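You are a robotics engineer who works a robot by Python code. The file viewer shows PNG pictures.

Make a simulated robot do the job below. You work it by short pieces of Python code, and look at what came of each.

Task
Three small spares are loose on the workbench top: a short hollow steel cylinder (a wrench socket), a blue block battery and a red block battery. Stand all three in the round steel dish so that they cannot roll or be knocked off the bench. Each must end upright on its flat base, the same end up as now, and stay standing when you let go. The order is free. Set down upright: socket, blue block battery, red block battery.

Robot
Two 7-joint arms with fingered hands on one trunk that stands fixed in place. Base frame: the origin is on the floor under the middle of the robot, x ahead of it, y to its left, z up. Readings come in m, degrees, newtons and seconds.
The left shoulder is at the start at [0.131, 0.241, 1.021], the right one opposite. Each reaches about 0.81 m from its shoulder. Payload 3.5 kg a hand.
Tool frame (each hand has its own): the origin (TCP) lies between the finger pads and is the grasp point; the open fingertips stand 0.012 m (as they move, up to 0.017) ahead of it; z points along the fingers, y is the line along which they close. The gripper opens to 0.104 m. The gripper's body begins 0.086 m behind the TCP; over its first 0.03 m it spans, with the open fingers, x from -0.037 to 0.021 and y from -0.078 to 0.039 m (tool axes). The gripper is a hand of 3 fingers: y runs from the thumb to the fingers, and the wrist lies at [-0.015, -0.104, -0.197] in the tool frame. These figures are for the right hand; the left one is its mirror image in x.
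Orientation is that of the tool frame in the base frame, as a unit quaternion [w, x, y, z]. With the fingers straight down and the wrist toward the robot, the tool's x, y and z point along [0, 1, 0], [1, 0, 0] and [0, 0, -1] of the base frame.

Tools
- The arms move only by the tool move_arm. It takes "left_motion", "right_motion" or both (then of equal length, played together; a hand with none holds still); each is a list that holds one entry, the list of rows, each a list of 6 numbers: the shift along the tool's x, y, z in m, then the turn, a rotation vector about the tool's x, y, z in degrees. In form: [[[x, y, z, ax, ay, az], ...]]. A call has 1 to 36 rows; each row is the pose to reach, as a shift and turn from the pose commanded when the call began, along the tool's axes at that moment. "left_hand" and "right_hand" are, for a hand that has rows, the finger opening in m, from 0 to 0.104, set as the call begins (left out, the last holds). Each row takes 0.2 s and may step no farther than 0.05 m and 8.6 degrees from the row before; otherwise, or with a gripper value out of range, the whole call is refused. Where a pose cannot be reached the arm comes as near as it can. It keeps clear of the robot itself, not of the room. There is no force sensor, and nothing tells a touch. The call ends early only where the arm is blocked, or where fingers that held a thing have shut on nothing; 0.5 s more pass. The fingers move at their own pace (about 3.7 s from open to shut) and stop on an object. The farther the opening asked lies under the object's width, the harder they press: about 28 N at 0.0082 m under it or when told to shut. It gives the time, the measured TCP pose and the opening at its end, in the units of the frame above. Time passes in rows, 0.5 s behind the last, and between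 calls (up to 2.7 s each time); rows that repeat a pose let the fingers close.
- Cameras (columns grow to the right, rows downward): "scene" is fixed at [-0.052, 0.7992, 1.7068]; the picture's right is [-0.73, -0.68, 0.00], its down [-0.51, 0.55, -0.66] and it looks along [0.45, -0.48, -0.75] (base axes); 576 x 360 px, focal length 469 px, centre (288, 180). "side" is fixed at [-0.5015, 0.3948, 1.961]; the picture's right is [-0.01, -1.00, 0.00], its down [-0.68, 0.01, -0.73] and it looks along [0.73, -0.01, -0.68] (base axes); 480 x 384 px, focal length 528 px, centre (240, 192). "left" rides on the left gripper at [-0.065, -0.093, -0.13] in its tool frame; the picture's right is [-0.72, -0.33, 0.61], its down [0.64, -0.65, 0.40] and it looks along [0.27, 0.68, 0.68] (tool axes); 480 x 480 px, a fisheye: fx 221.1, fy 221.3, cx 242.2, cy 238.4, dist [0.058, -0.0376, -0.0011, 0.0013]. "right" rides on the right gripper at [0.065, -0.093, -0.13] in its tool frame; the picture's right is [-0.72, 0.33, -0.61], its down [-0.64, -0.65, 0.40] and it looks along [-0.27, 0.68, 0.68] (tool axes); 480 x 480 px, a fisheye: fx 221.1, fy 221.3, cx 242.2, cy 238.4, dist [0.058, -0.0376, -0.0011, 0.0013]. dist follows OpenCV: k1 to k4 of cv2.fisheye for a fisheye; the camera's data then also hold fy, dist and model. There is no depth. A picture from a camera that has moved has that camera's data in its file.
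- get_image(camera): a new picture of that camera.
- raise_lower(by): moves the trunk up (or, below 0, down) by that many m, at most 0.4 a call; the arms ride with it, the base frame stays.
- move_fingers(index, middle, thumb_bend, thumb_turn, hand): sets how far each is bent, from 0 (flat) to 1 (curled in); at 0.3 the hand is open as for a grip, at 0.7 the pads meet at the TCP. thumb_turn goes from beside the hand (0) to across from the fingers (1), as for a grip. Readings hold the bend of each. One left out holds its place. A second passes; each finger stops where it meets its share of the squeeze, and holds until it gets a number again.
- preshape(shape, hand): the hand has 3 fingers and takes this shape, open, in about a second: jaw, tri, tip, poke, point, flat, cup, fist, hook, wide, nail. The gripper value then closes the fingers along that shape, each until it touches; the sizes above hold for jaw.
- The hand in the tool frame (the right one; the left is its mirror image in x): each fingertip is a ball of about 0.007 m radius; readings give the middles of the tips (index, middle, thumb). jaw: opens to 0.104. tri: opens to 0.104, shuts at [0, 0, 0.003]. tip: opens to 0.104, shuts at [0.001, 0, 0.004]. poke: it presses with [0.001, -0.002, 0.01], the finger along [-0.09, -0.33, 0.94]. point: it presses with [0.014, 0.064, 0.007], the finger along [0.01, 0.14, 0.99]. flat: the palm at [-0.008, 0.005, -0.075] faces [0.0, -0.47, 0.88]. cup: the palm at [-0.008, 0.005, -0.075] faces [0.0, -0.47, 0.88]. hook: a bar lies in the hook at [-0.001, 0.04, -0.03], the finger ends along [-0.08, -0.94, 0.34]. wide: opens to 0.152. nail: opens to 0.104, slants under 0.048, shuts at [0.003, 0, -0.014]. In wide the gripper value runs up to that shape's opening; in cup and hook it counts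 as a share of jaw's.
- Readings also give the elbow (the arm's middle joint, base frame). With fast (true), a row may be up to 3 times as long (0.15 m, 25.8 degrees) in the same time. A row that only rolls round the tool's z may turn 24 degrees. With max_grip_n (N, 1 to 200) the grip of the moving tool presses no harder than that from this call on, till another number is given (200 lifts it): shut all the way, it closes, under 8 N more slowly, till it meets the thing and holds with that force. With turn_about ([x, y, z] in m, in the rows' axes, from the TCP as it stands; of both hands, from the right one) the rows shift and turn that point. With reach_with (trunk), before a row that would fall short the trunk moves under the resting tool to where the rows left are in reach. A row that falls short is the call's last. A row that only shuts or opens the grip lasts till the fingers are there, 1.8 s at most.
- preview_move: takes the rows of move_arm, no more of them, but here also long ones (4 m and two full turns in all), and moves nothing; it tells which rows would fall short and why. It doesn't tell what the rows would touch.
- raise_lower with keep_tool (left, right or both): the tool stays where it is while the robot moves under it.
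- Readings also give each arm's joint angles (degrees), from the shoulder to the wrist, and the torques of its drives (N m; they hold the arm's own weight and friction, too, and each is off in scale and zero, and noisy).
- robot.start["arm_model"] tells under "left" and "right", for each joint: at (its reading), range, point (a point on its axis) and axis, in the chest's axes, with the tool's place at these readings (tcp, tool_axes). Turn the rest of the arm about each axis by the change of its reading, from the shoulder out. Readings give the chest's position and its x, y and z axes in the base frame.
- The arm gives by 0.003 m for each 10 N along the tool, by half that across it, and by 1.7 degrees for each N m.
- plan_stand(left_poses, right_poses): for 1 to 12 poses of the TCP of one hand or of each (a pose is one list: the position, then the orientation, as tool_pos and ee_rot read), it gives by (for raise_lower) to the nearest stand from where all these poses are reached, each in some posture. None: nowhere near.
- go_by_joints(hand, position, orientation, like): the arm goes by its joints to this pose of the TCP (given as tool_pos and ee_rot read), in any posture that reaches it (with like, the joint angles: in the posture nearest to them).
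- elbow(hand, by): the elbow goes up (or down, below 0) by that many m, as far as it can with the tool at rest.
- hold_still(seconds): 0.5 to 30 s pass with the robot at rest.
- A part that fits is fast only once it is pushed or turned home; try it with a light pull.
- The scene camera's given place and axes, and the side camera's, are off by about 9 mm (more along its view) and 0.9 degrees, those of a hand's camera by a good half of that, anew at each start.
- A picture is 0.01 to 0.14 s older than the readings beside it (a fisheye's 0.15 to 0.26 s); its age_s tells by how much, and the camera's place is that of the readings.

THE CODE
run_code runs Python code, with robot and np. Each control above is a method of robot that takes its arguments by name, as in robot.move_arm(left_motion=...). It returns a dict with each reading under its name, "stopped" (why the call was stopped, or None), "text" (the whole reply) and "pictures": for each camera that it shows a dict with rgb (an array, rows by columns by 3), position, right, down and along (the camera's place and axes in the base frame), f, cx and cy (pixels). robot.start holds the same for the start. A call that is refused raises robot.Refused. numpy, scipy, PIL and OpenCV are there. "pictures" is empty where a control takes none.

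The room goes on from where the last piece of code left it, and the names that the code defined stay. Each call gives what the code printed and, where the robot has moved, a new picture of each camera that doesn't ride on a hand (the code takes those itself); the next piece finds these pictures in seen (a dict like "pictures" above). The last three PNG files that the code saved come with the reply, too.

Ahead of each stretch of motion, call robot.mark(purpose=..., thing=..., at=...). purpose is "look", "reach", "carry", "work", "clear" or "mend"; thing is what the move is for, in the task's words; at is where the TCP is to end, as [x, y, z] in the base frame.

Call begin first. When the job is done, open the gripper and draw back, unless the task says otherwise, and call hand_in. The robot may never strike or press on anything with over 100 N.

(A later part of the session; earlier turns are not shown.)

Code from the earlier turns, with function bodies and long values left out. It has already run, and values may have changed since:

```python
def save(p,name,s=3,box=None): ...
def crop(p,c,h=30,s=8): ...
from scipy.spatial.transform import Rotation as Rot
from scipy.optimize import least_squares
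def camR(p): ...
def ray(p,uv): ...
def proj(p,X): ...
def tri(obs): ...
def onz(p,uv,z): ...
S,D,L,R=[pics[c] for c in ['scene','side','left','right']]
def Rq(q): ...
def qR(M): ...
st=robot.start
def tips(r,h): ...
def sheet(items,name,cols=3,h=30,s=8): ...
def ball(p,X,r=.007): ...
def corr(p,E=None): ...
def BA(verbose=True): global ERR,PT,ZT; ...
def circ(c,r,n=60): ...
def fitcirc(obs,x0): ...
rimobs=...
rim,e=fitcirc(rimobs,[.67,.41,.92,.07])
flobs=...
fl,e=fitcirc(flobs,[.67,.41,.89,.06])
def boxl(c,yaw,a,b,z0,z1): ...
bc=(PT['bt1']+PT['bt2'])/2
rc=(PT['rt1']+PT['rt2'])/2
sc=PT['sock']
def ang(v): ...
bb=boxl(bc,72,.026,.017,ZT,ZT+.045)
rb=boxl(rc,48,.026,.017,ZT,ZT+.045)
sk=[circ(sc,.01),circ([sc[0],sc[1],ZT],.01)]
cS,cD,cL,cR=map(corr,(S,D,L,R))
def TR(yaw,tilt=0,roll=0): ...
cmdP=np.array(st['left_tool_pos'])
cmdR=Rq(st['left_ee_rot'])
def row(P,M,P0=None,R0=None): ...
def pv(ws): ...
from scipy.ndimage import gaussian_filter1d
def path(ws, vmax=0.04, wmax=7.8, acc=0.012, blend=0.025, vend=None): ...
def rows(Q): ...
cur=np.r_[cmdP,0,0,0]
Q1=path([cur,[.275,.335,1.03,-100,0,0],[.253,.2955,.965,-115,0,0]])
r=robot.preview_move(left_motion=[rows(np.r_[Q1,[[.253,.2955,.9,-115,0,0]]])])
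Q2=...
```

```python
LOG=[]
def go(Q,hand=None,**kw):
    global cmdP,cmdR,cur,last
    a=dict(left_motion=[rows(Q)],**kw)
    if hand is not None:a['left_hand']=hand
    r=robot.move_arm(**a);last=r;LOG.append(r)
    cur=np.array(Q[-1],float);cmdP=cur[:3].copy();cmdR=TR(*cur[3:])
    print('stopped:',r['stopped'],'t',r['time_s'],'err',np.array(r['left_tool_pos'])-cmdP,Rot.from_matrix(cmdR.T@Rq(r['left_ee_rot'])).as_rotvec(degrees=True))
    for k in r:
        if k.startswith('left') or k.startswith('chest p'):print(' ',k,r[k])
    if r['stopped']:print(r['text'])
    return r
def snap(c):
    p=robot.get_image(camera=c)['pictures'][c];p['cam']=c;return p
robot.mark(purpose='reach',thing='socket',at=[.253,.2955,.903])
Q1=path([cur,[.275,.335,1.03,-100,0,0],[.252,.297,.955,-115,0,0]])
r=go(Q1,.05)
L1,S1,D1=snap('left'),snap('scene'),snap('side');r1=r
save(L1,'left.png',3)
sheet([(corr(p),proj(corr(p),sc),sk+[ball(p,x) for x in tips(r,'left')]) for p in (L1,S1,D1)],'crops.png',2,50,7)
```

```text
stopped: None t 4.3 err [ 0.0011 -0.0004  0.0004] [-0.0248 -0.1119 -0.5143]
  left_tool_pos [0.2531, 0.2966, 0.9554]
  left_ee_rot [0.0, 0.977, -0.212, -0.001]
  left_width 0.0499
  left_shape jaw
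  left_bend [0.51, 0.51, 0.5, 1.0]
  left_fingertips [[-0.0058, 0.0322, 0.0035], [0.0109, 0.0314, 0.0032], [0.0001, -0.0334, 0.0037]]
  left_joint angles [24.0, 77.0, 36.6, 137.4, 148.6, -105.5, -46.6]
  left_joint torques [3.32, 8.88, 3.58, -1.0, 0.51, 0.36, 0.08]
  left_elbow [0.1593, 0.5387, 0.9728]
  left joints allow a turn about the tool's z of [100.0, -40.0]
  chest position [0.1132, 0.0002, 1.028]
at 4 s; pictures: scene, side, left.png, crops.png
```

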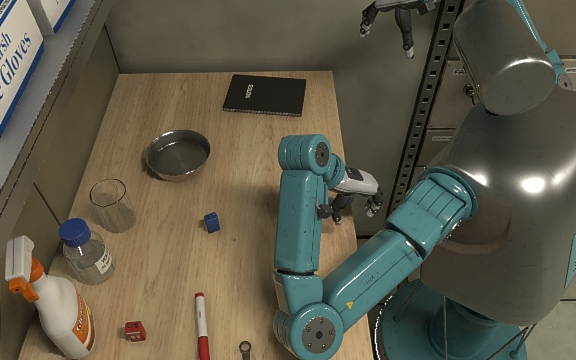

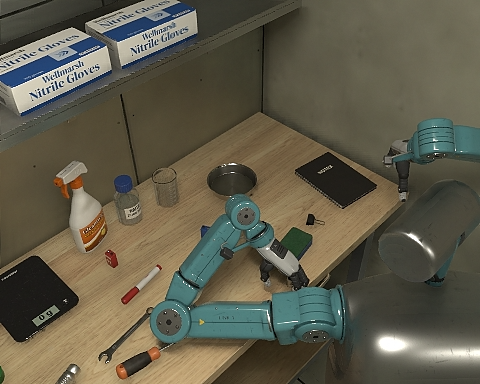

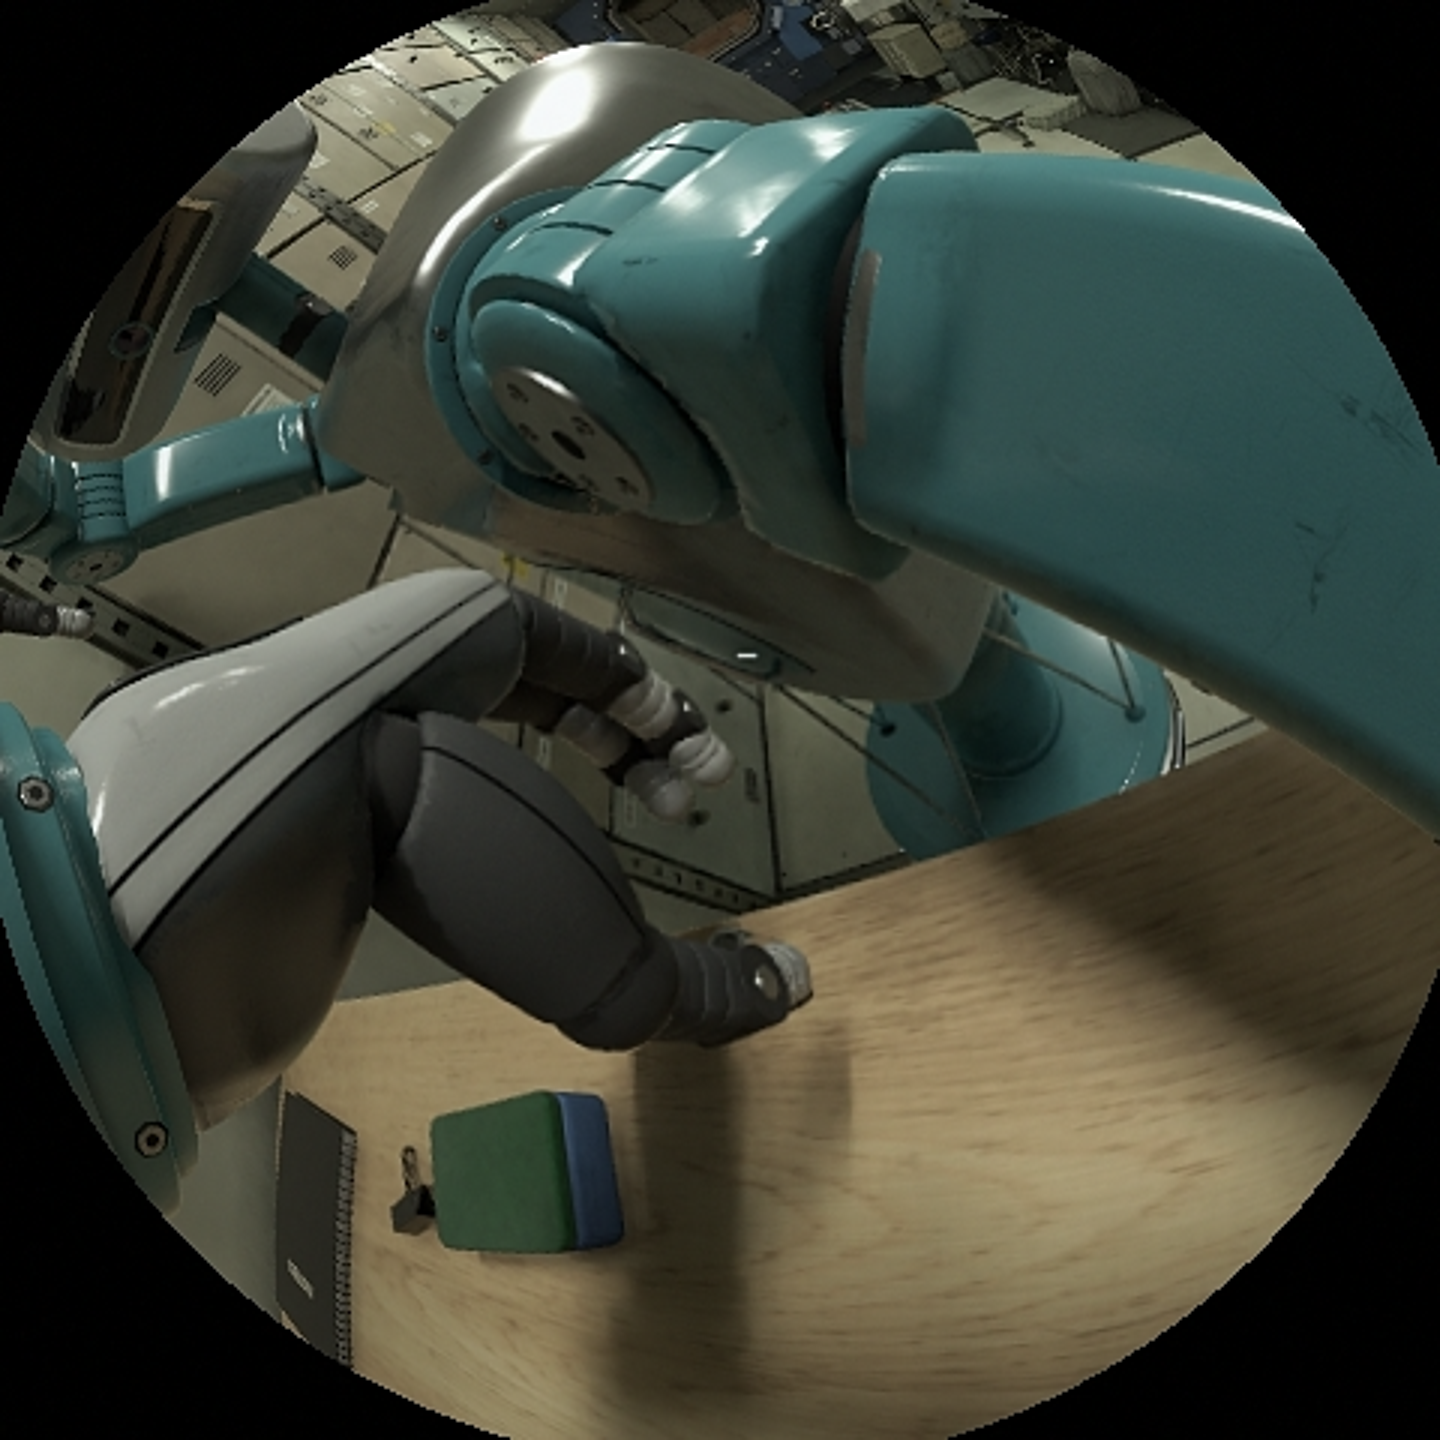

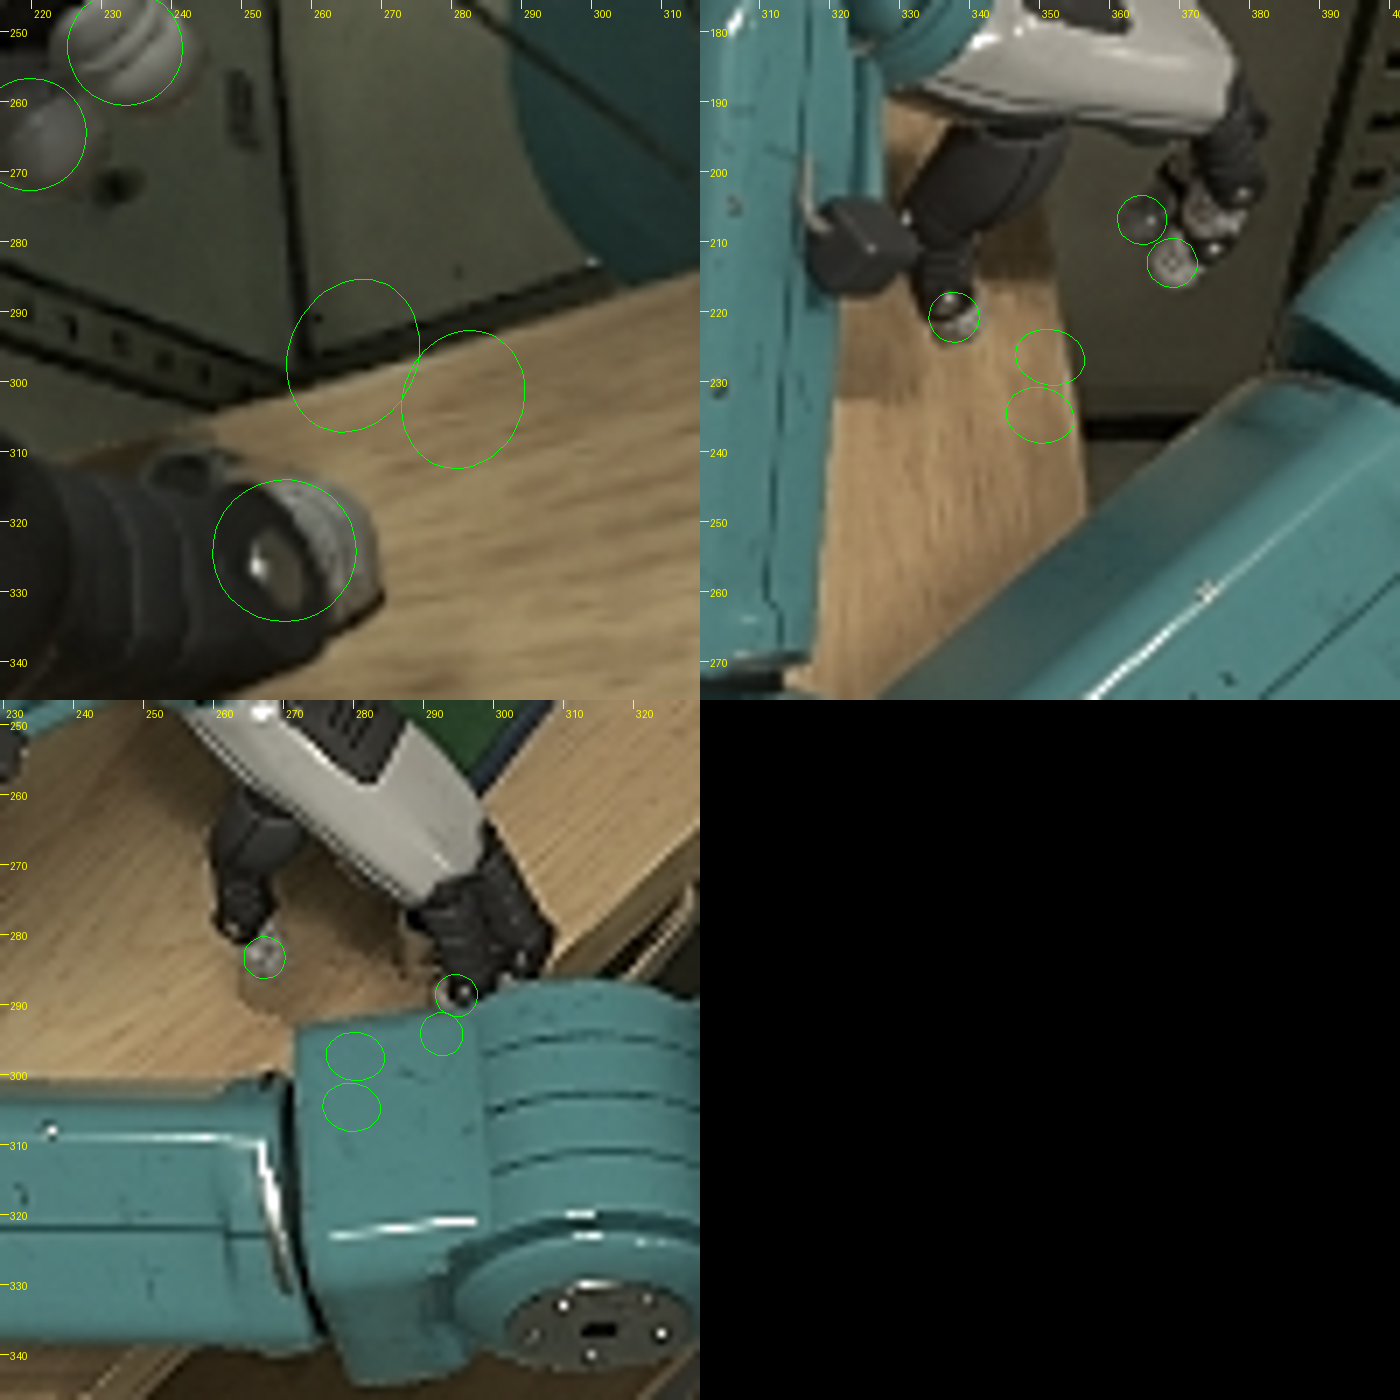

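```python
def avg(c,n=6):
    ps=[snap(c) for _ in range(n)];p=dict(ps[0]);p['rgb']=np.mean([q['rgb'] for q in ps],0).astype(np.uint8);return p
def bright(p,g=.6):
    q=dict(p);q['rgb']=(255*(p['rgb']/255.)**g).astype(np.uint8);return q
L1,S1,D1,R1=[avg(c) for c in ['left','scene','side','right']]
for z in [.885,.895,.914]:
    X=onz(corr(L1),(243,313),z);print(X,proj(corr(S1),X),proj(corr(D1),X),proj(corr(R1),X),'|',onz(corr(D1),(287,283),z))
sheet([(bright(L1),(245,315)),(bright(S1),(348,208)),(bright(D1),(287,280)),(bright(D),(287,280)),(bright(S),(348,220)),(bright(L),(440,305))],'crops.png',3,25,10)
save(R1,'right.png',3);save(S1,'scene.png',3)
```

```text
[0.2878 0.2618 0.885 ] [347.2796 216.1654] [292.3571 292.7754] [  1.4578 278.9513] | [0.3179 0.2729 0.885 ]
[0.2848 0.2694 0.895 ] [346.5995 216.1902] [289.6373 291.3814] [ -3.7106 275.3764] | [0.3103 0.274  0.895 ]
[0.2789 0.2838 0.914 ] [345.2593 216.239 ] [284.3642 288.6787] [-13.6228 268.0959] | [0.2958 0.2761 0.914 ]
at 4 s; pictures: crops.png, right.png, scene.png
```

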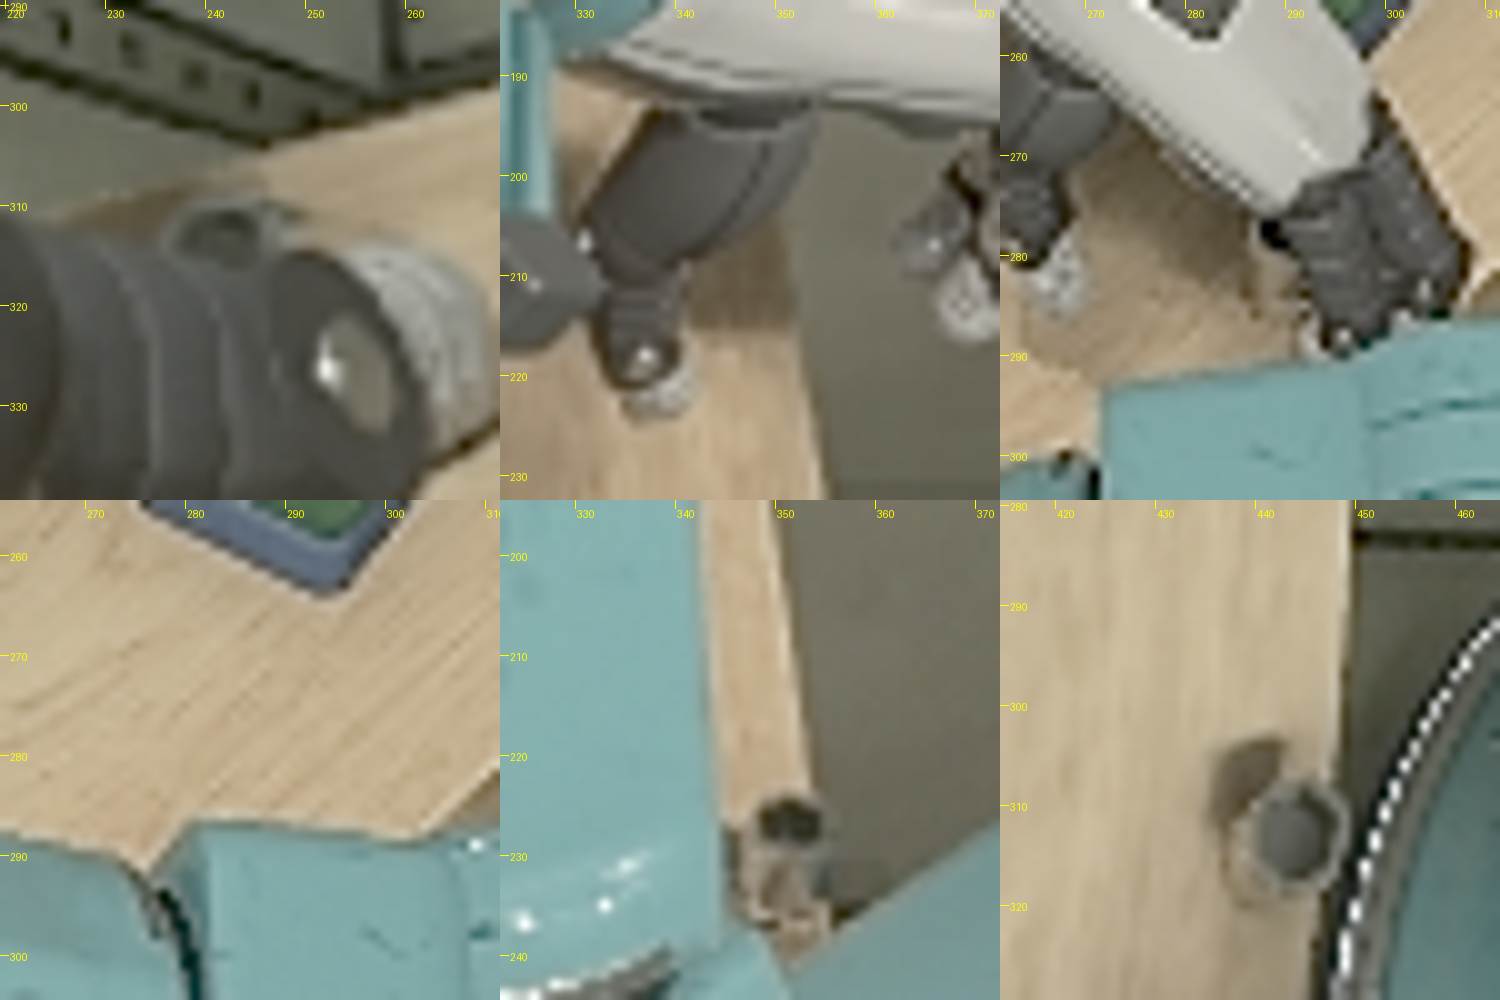

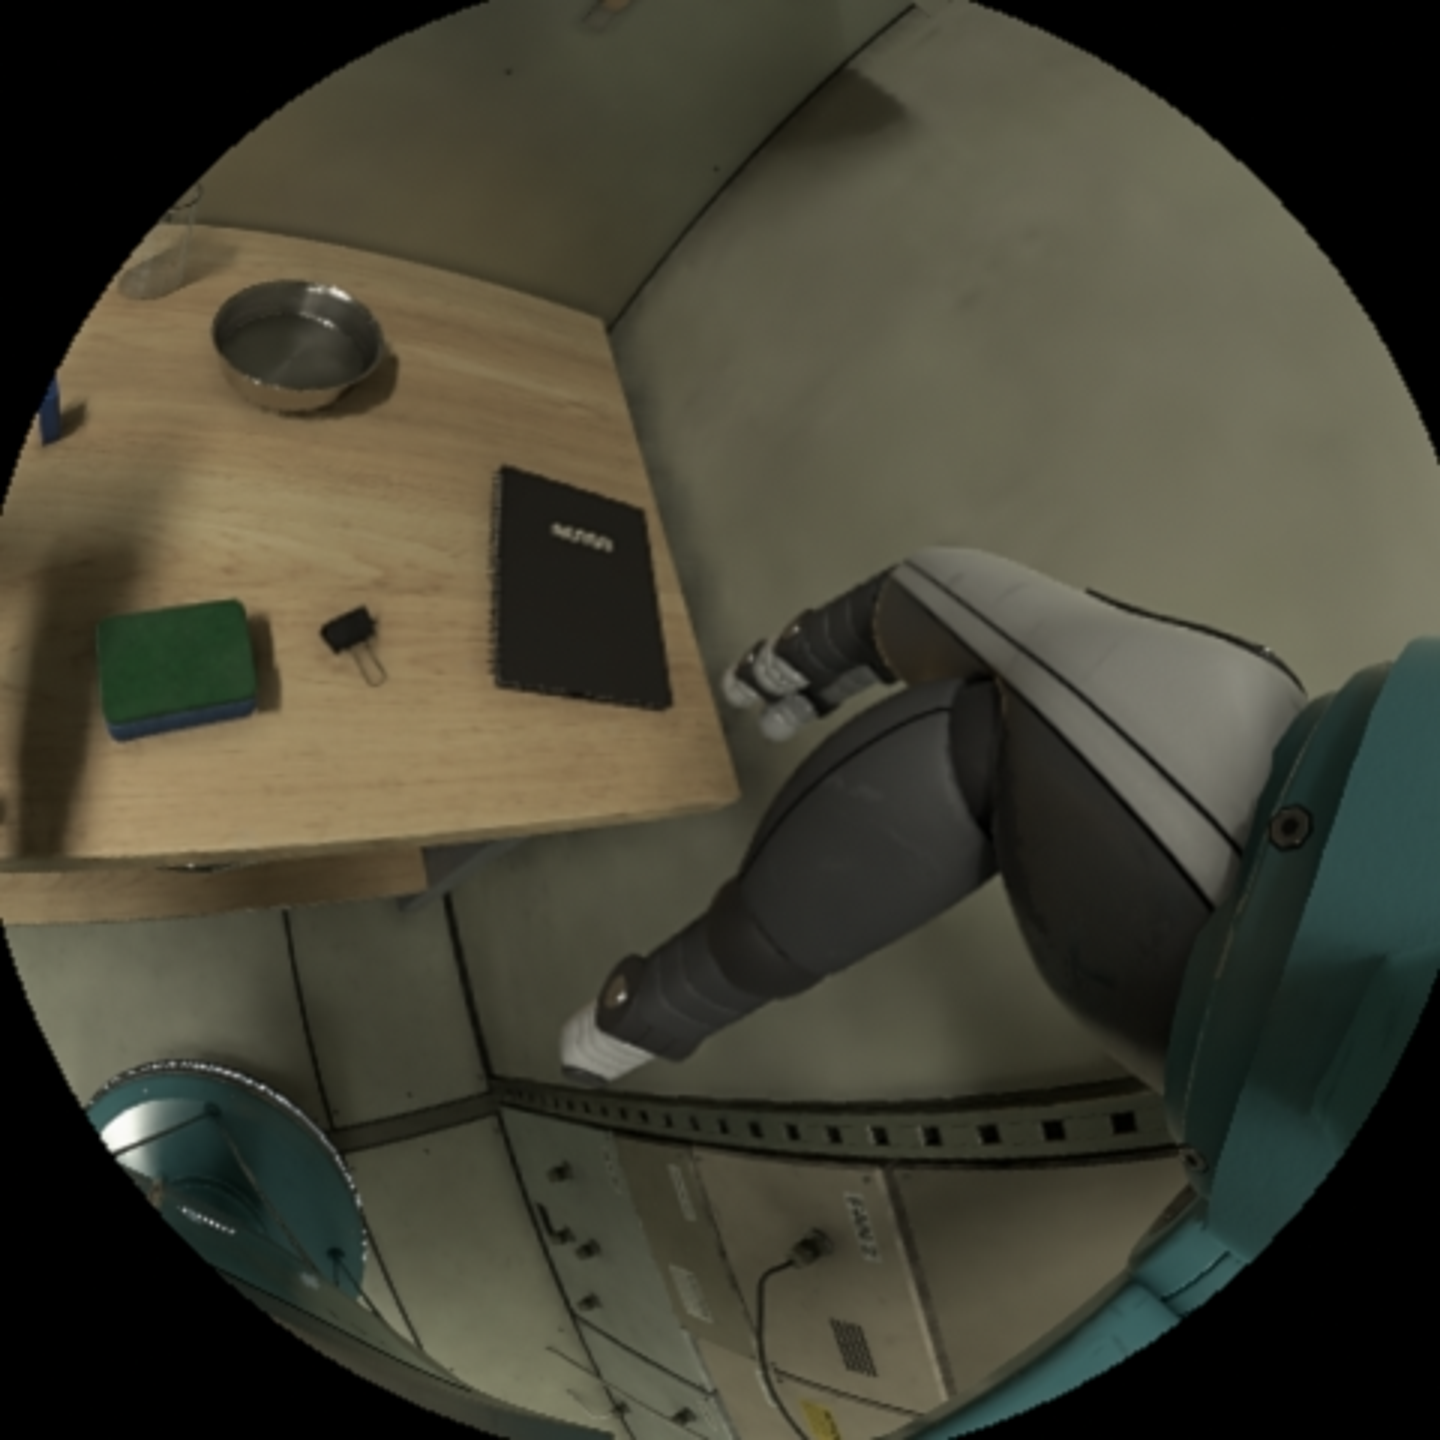

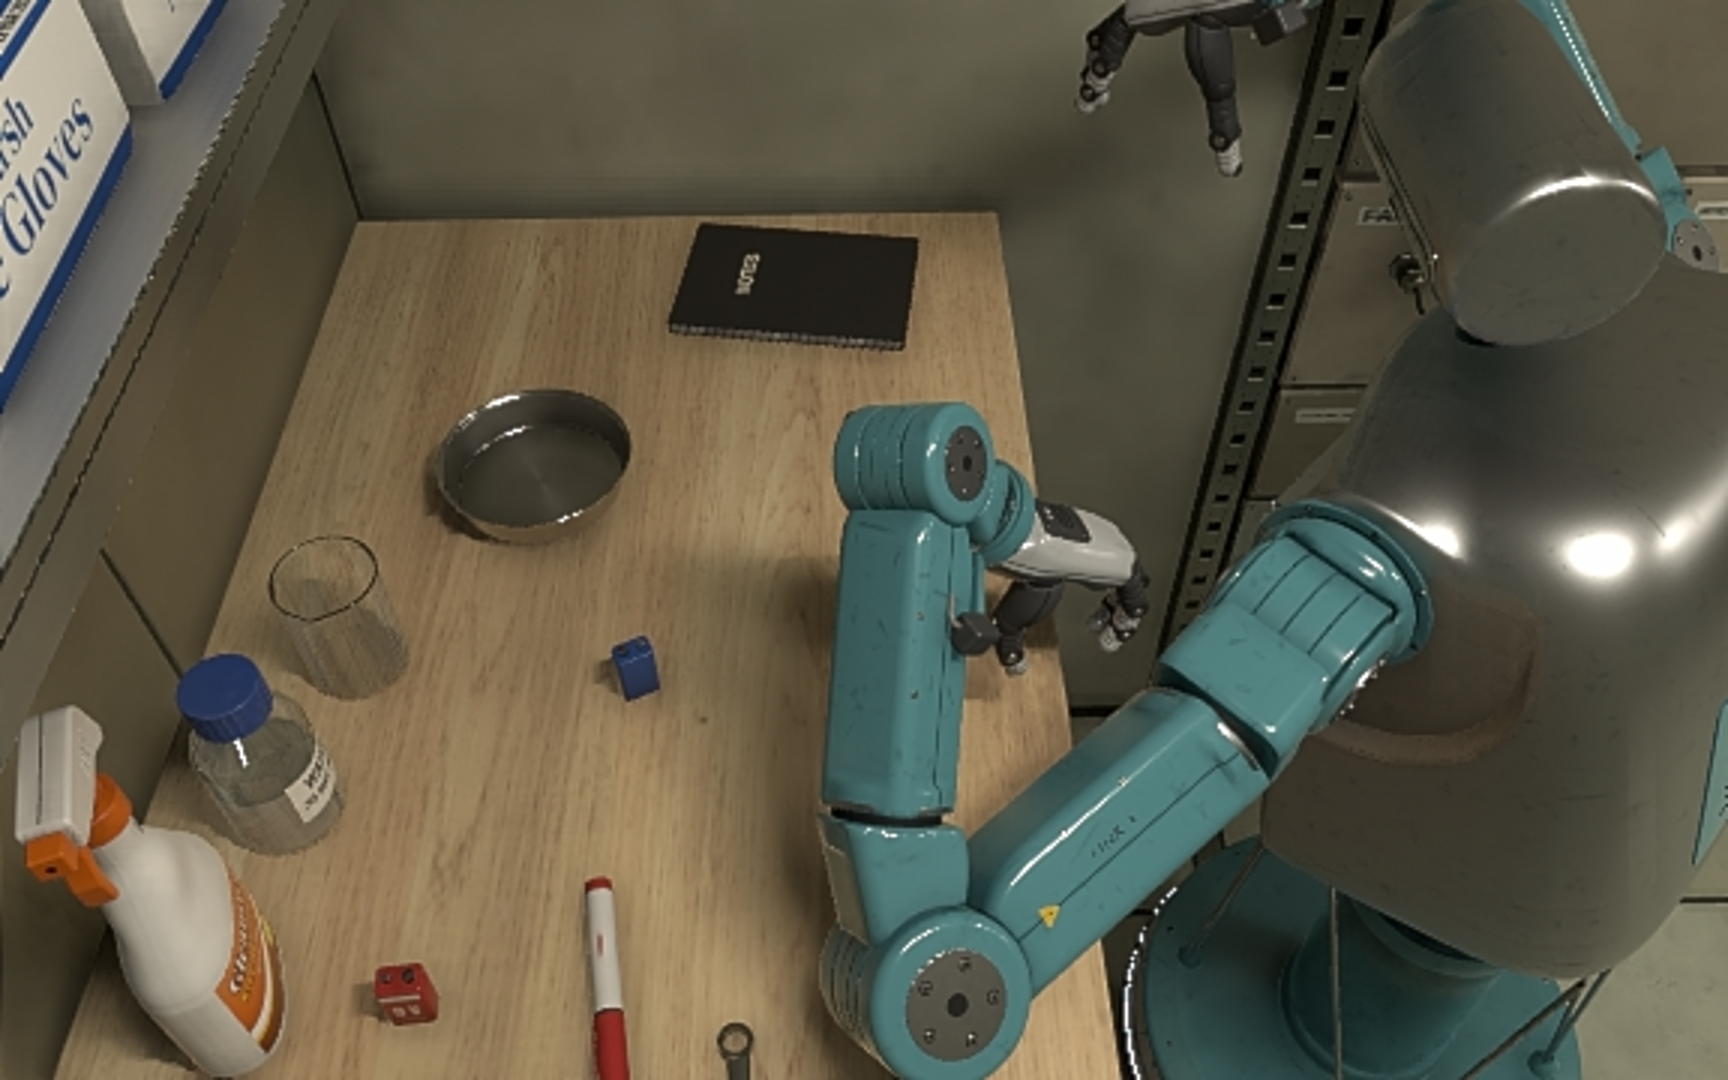

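```python
sn=onz(corr(D1),(289,277.5),.913);print(sn,onz(corr(D1),(288.5,284.5),.885))
sk2=[circ(sn,.009),circ([sn[0],sn[1],ZT],.009)]
sheet([(bright(corr(p)),proj(corr(p),sn),sk2) for p in (L1,S1,D1,R1)],'crops.png',2,25,12)
AM=st['arm_model']['left'];CH=np.array(st['chest position']);CA=np.array(st['chest axes']).T
def fk(q):
    M=np.eye(3);t=np.zeros(3);P=[];A=[]
    for i in range(7):
        a=np.array(AM['axis'][i]);p=np.array(AM['point'][i]);P.append(M@p+t);A.append(M@a)
        Ri=Rot.from_rotvec(a/np.linalg.norm(a)*np.radians(q[i]-AM['at'][i])).as_matrix()
        t=t+M@(p-Ri@p);M=M@Ri
    return CH+CA@(M@AM['tcp']+t),CA@M@np.array(AM['tool_axes']).T,CH+np.array(P)@CA.T,np.array(A)@CA.T
def sim(q,Q):
    q=np.array(q,float);out=[]
    for w in Q:
        for it in range(25):
            p,M,P,A=fk(q);e=np.r_[w[:3]-p,Rot.from_matrix(TR(*w[3:])@M.T).as_rotvec()]
            J=np.r_[np.cross(A,p-P).T,A.T];q+=np.degrees(np.linalg.pinv(J)@e)*.3
        out.append(np.r_[q,fk(q)[2][3]])
    return np.array(out)
np.set_printoptions(linewidth=160)
print(sim(AM['at'],Q1)[::3]);print(sim(AM['at'],Q1)[-1]);print(fk(r1['left_joint angles']))
for yaw in [-115,-100,-85,-70]:
    print(yaw,sim(r1['left_joint angles'],path([cur,[sn[0],sn[1],.95,yaw,0,0],[sn[0],sn[1],.903,yaw,0,0]]))[-1])
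```

```text
[0.3134 0.2697 0.913 ] [0.3132 0.2695 0.885 ]
[[  34.0089  103.1047   48.8295  100.3526  109.0826 -113.3049   21.2715    0.1261    0.5296    1.1131]
 [  34.5464   97.6298   50.2153  103.5915  116.1908 -113.2748   12.4683    0.1325    0.5367    1.0865]
 [  34.0475   91.4959   50.5789  107.5691  126.7399 -112.9777    0.1488    0.1416    0.5417    1.0558]
 [  32.5891   87.1363   48.8645  111.9067  137.1527 -112.2609  -12.8406    0.1489    0.5431    1.0329]
 [  30.5707   84.926    45.0771  117.2439  146.3953 -111.076   -27.2671    0.1534    0.543     1.0199]
 [  27.6699   81.0195   39.7108  128.6023  151.1361 -108.3979  -41.2734    0.1588    0.5415    0.9969]
 [  25.2412   76.2812   35.8317  137.7518  148.6973 -105.9217  -46.1051    0.1621    0.5377    0.9699]]
[  25.2412   76.2812   35.8317  137.7518  148.6973 -105.9217  -46.1051    0.1621    0.5377    0.9699]
(array([0.2535, 0.2973, 0.9558]), array([[ 0.9089, -0.4169, -0.0022],
       [-0.417 , -0.9089,  0.0002],
       [-0.0022,  0.0008, -1.    ]]), array([[0.1322, 0.1737, 1.0218],
       [0.1322, 0.2407, 1.0218],
       [0.1343, 0.3288, 1.0016],
       [0.1603, 0.5385, 0.9733],
       [0.2195, 0.5044, 1.0373],
       [0.3112, 0.3858, 1.1529],
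       [0.2973, 0.3557, 1.109 ]]), array([[ 0.    , -1.    ,  0.    ],
       [ 0.9949,  0.    ,  0.1008],
       [-0.0226, -0.9744,  0.2237],
       [ 0.672 , -0.1806, -0.7182],
       [-0.4843,  0.6265, -0.6108],
       [-0.8655, -0.2409,  0.4392],
       [ 0.2527,  0.5469,  0.7981]]))
-115 [ 13.1841  95.7254  20.5737 134.6183 139.3343 -82.7368 -68.3166   0.1626   0.5398   1.0595]
-100 [ 17.1195  80.4904  25.7562 138.0414 130.4789 -88.5757 -46.0473   0.1574   0.5403   0.9838]
-85 [ 15.5602  71.3034  34.3666 142.1627 123.7534 -92.0015 -28.3926   0.1522   0.5316   0.9395]
-70 [ 13.8587  66.068   41.605  146.8301 117.9224 -93.7905 -12.7397   0.1457   0.5242   0.9156]
at 4 s; pictures: crops.png
```

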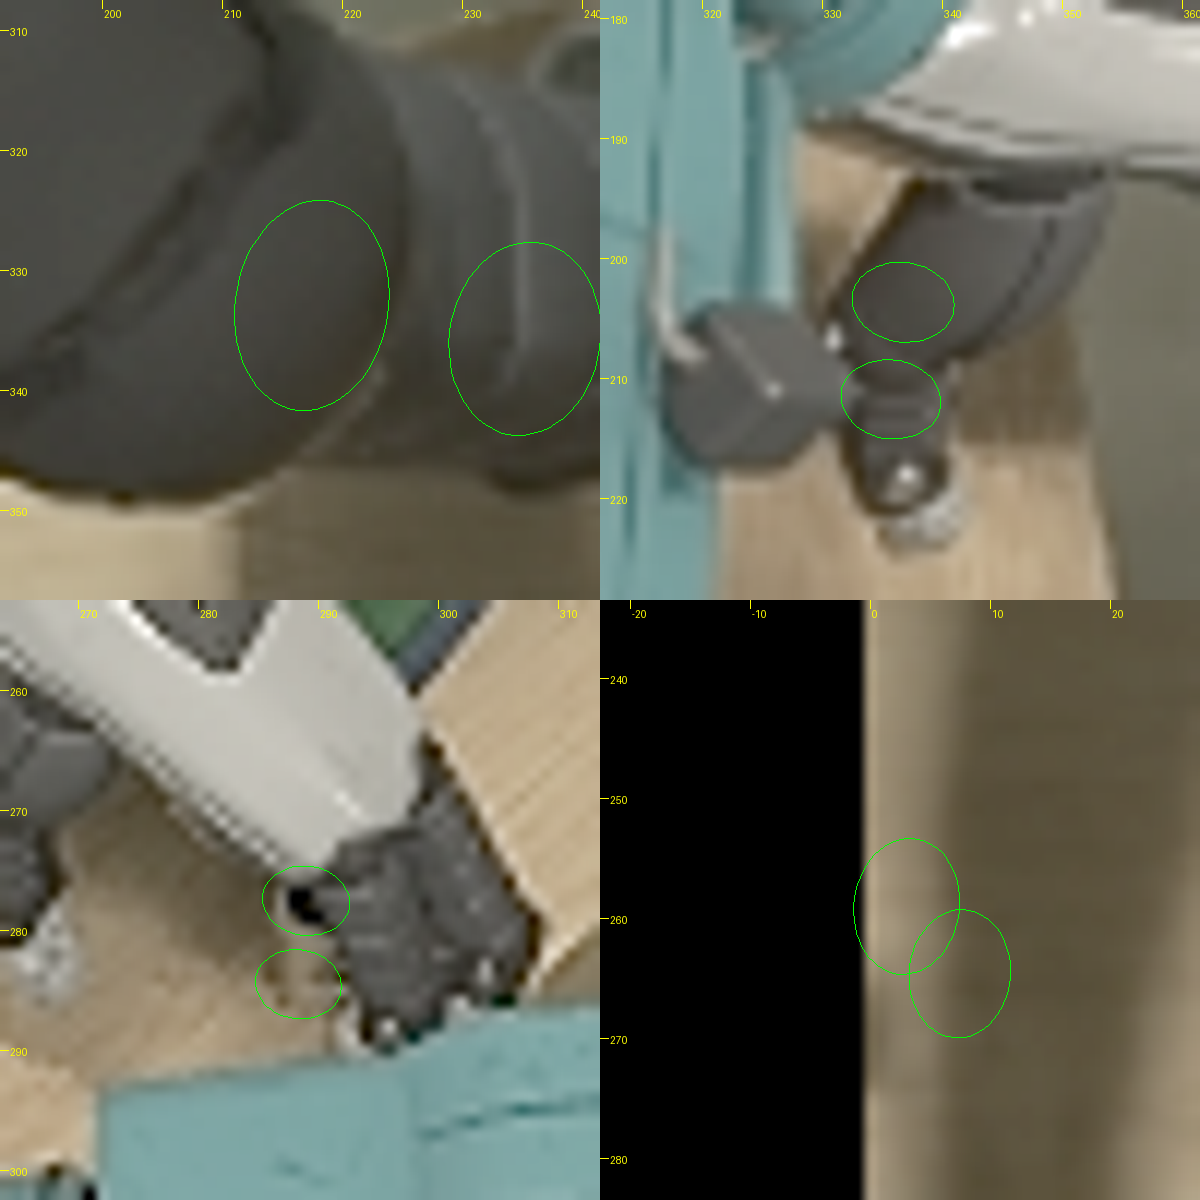

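```python
robot.mark(purpose='look',thing='socket',at=[float(x) for x in cur[:3]])
r=robot.hold_still(seconds=.5);print(r['time_s'],r['left_tool_pos'],r['left_ee_rot']);r2=r
L2,S2,D2,R2=[avg(c) for c in ['left','scene','side','right']]
sheet([(bright(corr(p)),proj(corr(p),sn),sk2) for p in (L2,S2,D2,R2)],'crops.png',2,40,9)
```

```text
4.8 [0.2531, 0.2967, 0.9555] [0.0, 0.977, -0.212, -0.001]
at 5 s; pictures: scene, side, crops.png
```

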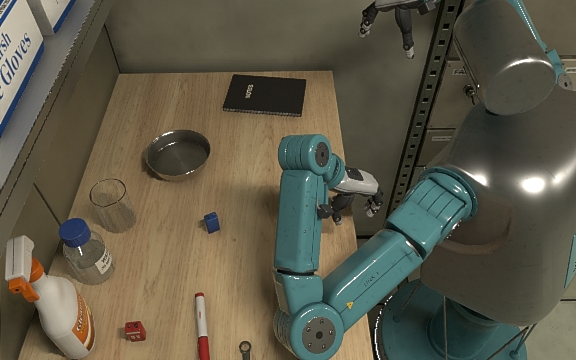

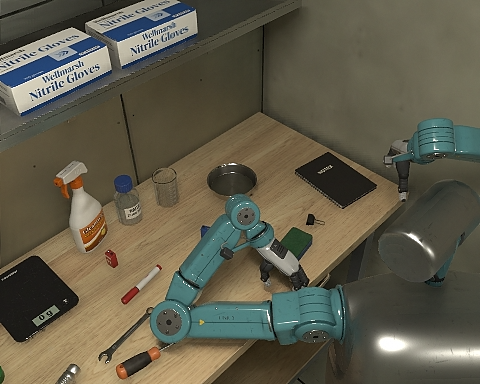

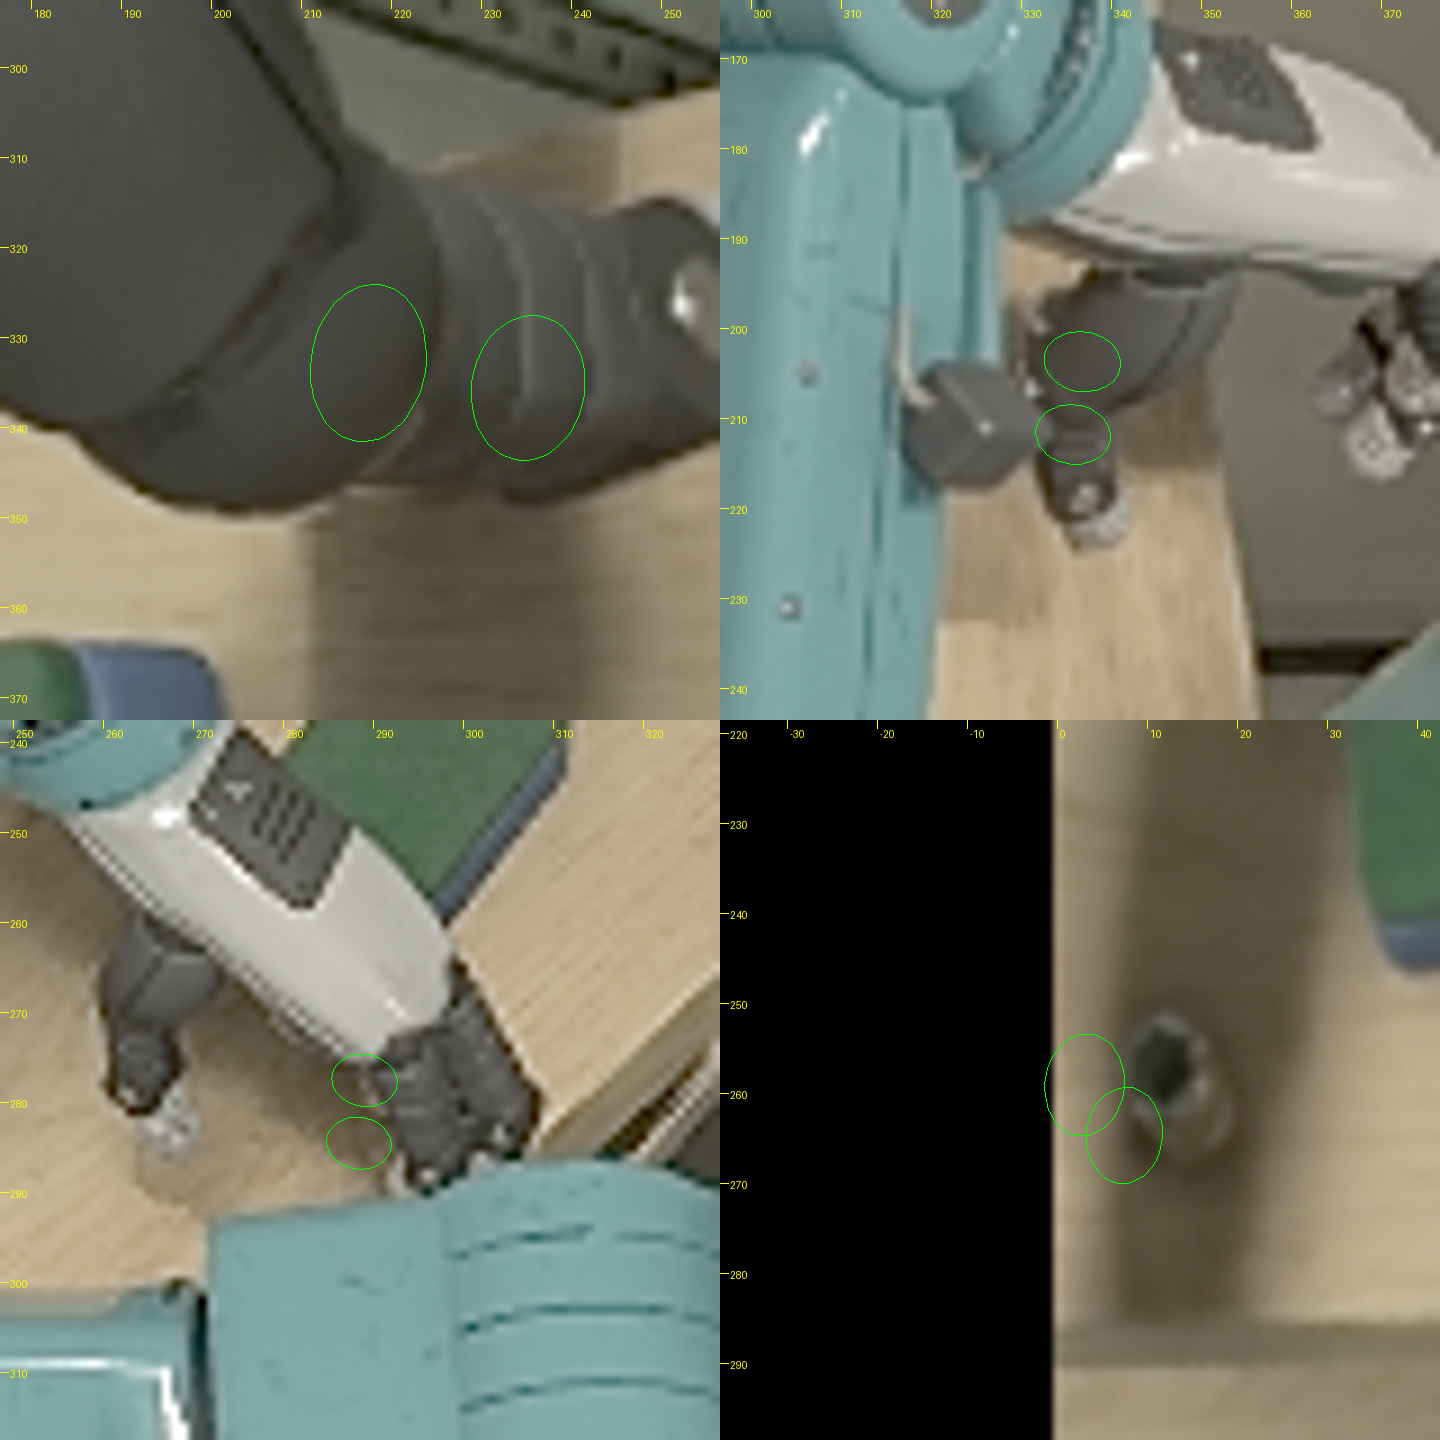

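```python
sn=onz(corr(R2),(12,256.7),.913);print(sn,onz(corr(R2),(38,246),.885),onz(corr(R2),(33,207),.912))
robot.mark(purpose='reach',thing='socket',at=[float(sn[0]),float(sn[1]),.903])
tp=sn-TR(-115)@[.0025,0,0]
Q=path([cur,[tp[0],tp[1],.945,-115,0,0]]);print(sim(r1['left_joint angles'],Q)[-1])
r3=r=go(Q)
L3,S3,D3,R3=[avg(c) for c in ['left','scene','side','right']]
sk2=[circ(sn,.009),circ([sn[0],sn[1],ZT],.009)]
sheet([(bright(corr(p)),proj(corr(p),sn),sk2+[ball(p,x) for x in tips(r,'left')]) for p in (L3,S3,D3,R3)],'crops.png',2,40,9)
save(L3,'left.png',3)
```

```text
[0.3285 0.2596 0.913 ] [0.3787 0.2489 0.885 ] [0.4126 0.2985 0.912 ]
[ 11.0162 106.2458  26.0254 129.6613 149.0914 -80.7722 -71.7644   0.1699   0.5268   1.1143]
stopped: None t 6.4 err [ 0.0018  0.0001 -0.0002] [-0.0496 -0.2238 -0.5143]
  left_tool_pos [0.3281, 0.2607, 0.9448]
  left_ee_rot [0.0, 0.977, -0.212, -0.002]
  left_width 0.0499
  left_shape jaw
  left_bend [0.51, 0.51, 0.5, 1.0]
  left_fingertips [[-0.0058, 0.0322, 0.0035], [0.0109, 0.0314, 0.0032], [0.0001, -0.0334, 0.0037]]
  left_joint angles [11.5, 107.0, 24.9, 129.1, 149.5, -80.5, -72.3]
  left_joint torques [5.48, 8.16, 4.8, -1.19, 0.57, 0.1, 0.08]
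  left_elbow [0.1687, 0.5233, 1.1168]
  left joints allow a turn about the tool's z of [140.0, -50.0]
  chest position [0.1133, 0.0002, 1.028]
at 6 s; pictures: scene, side, crops.png, left.png
```

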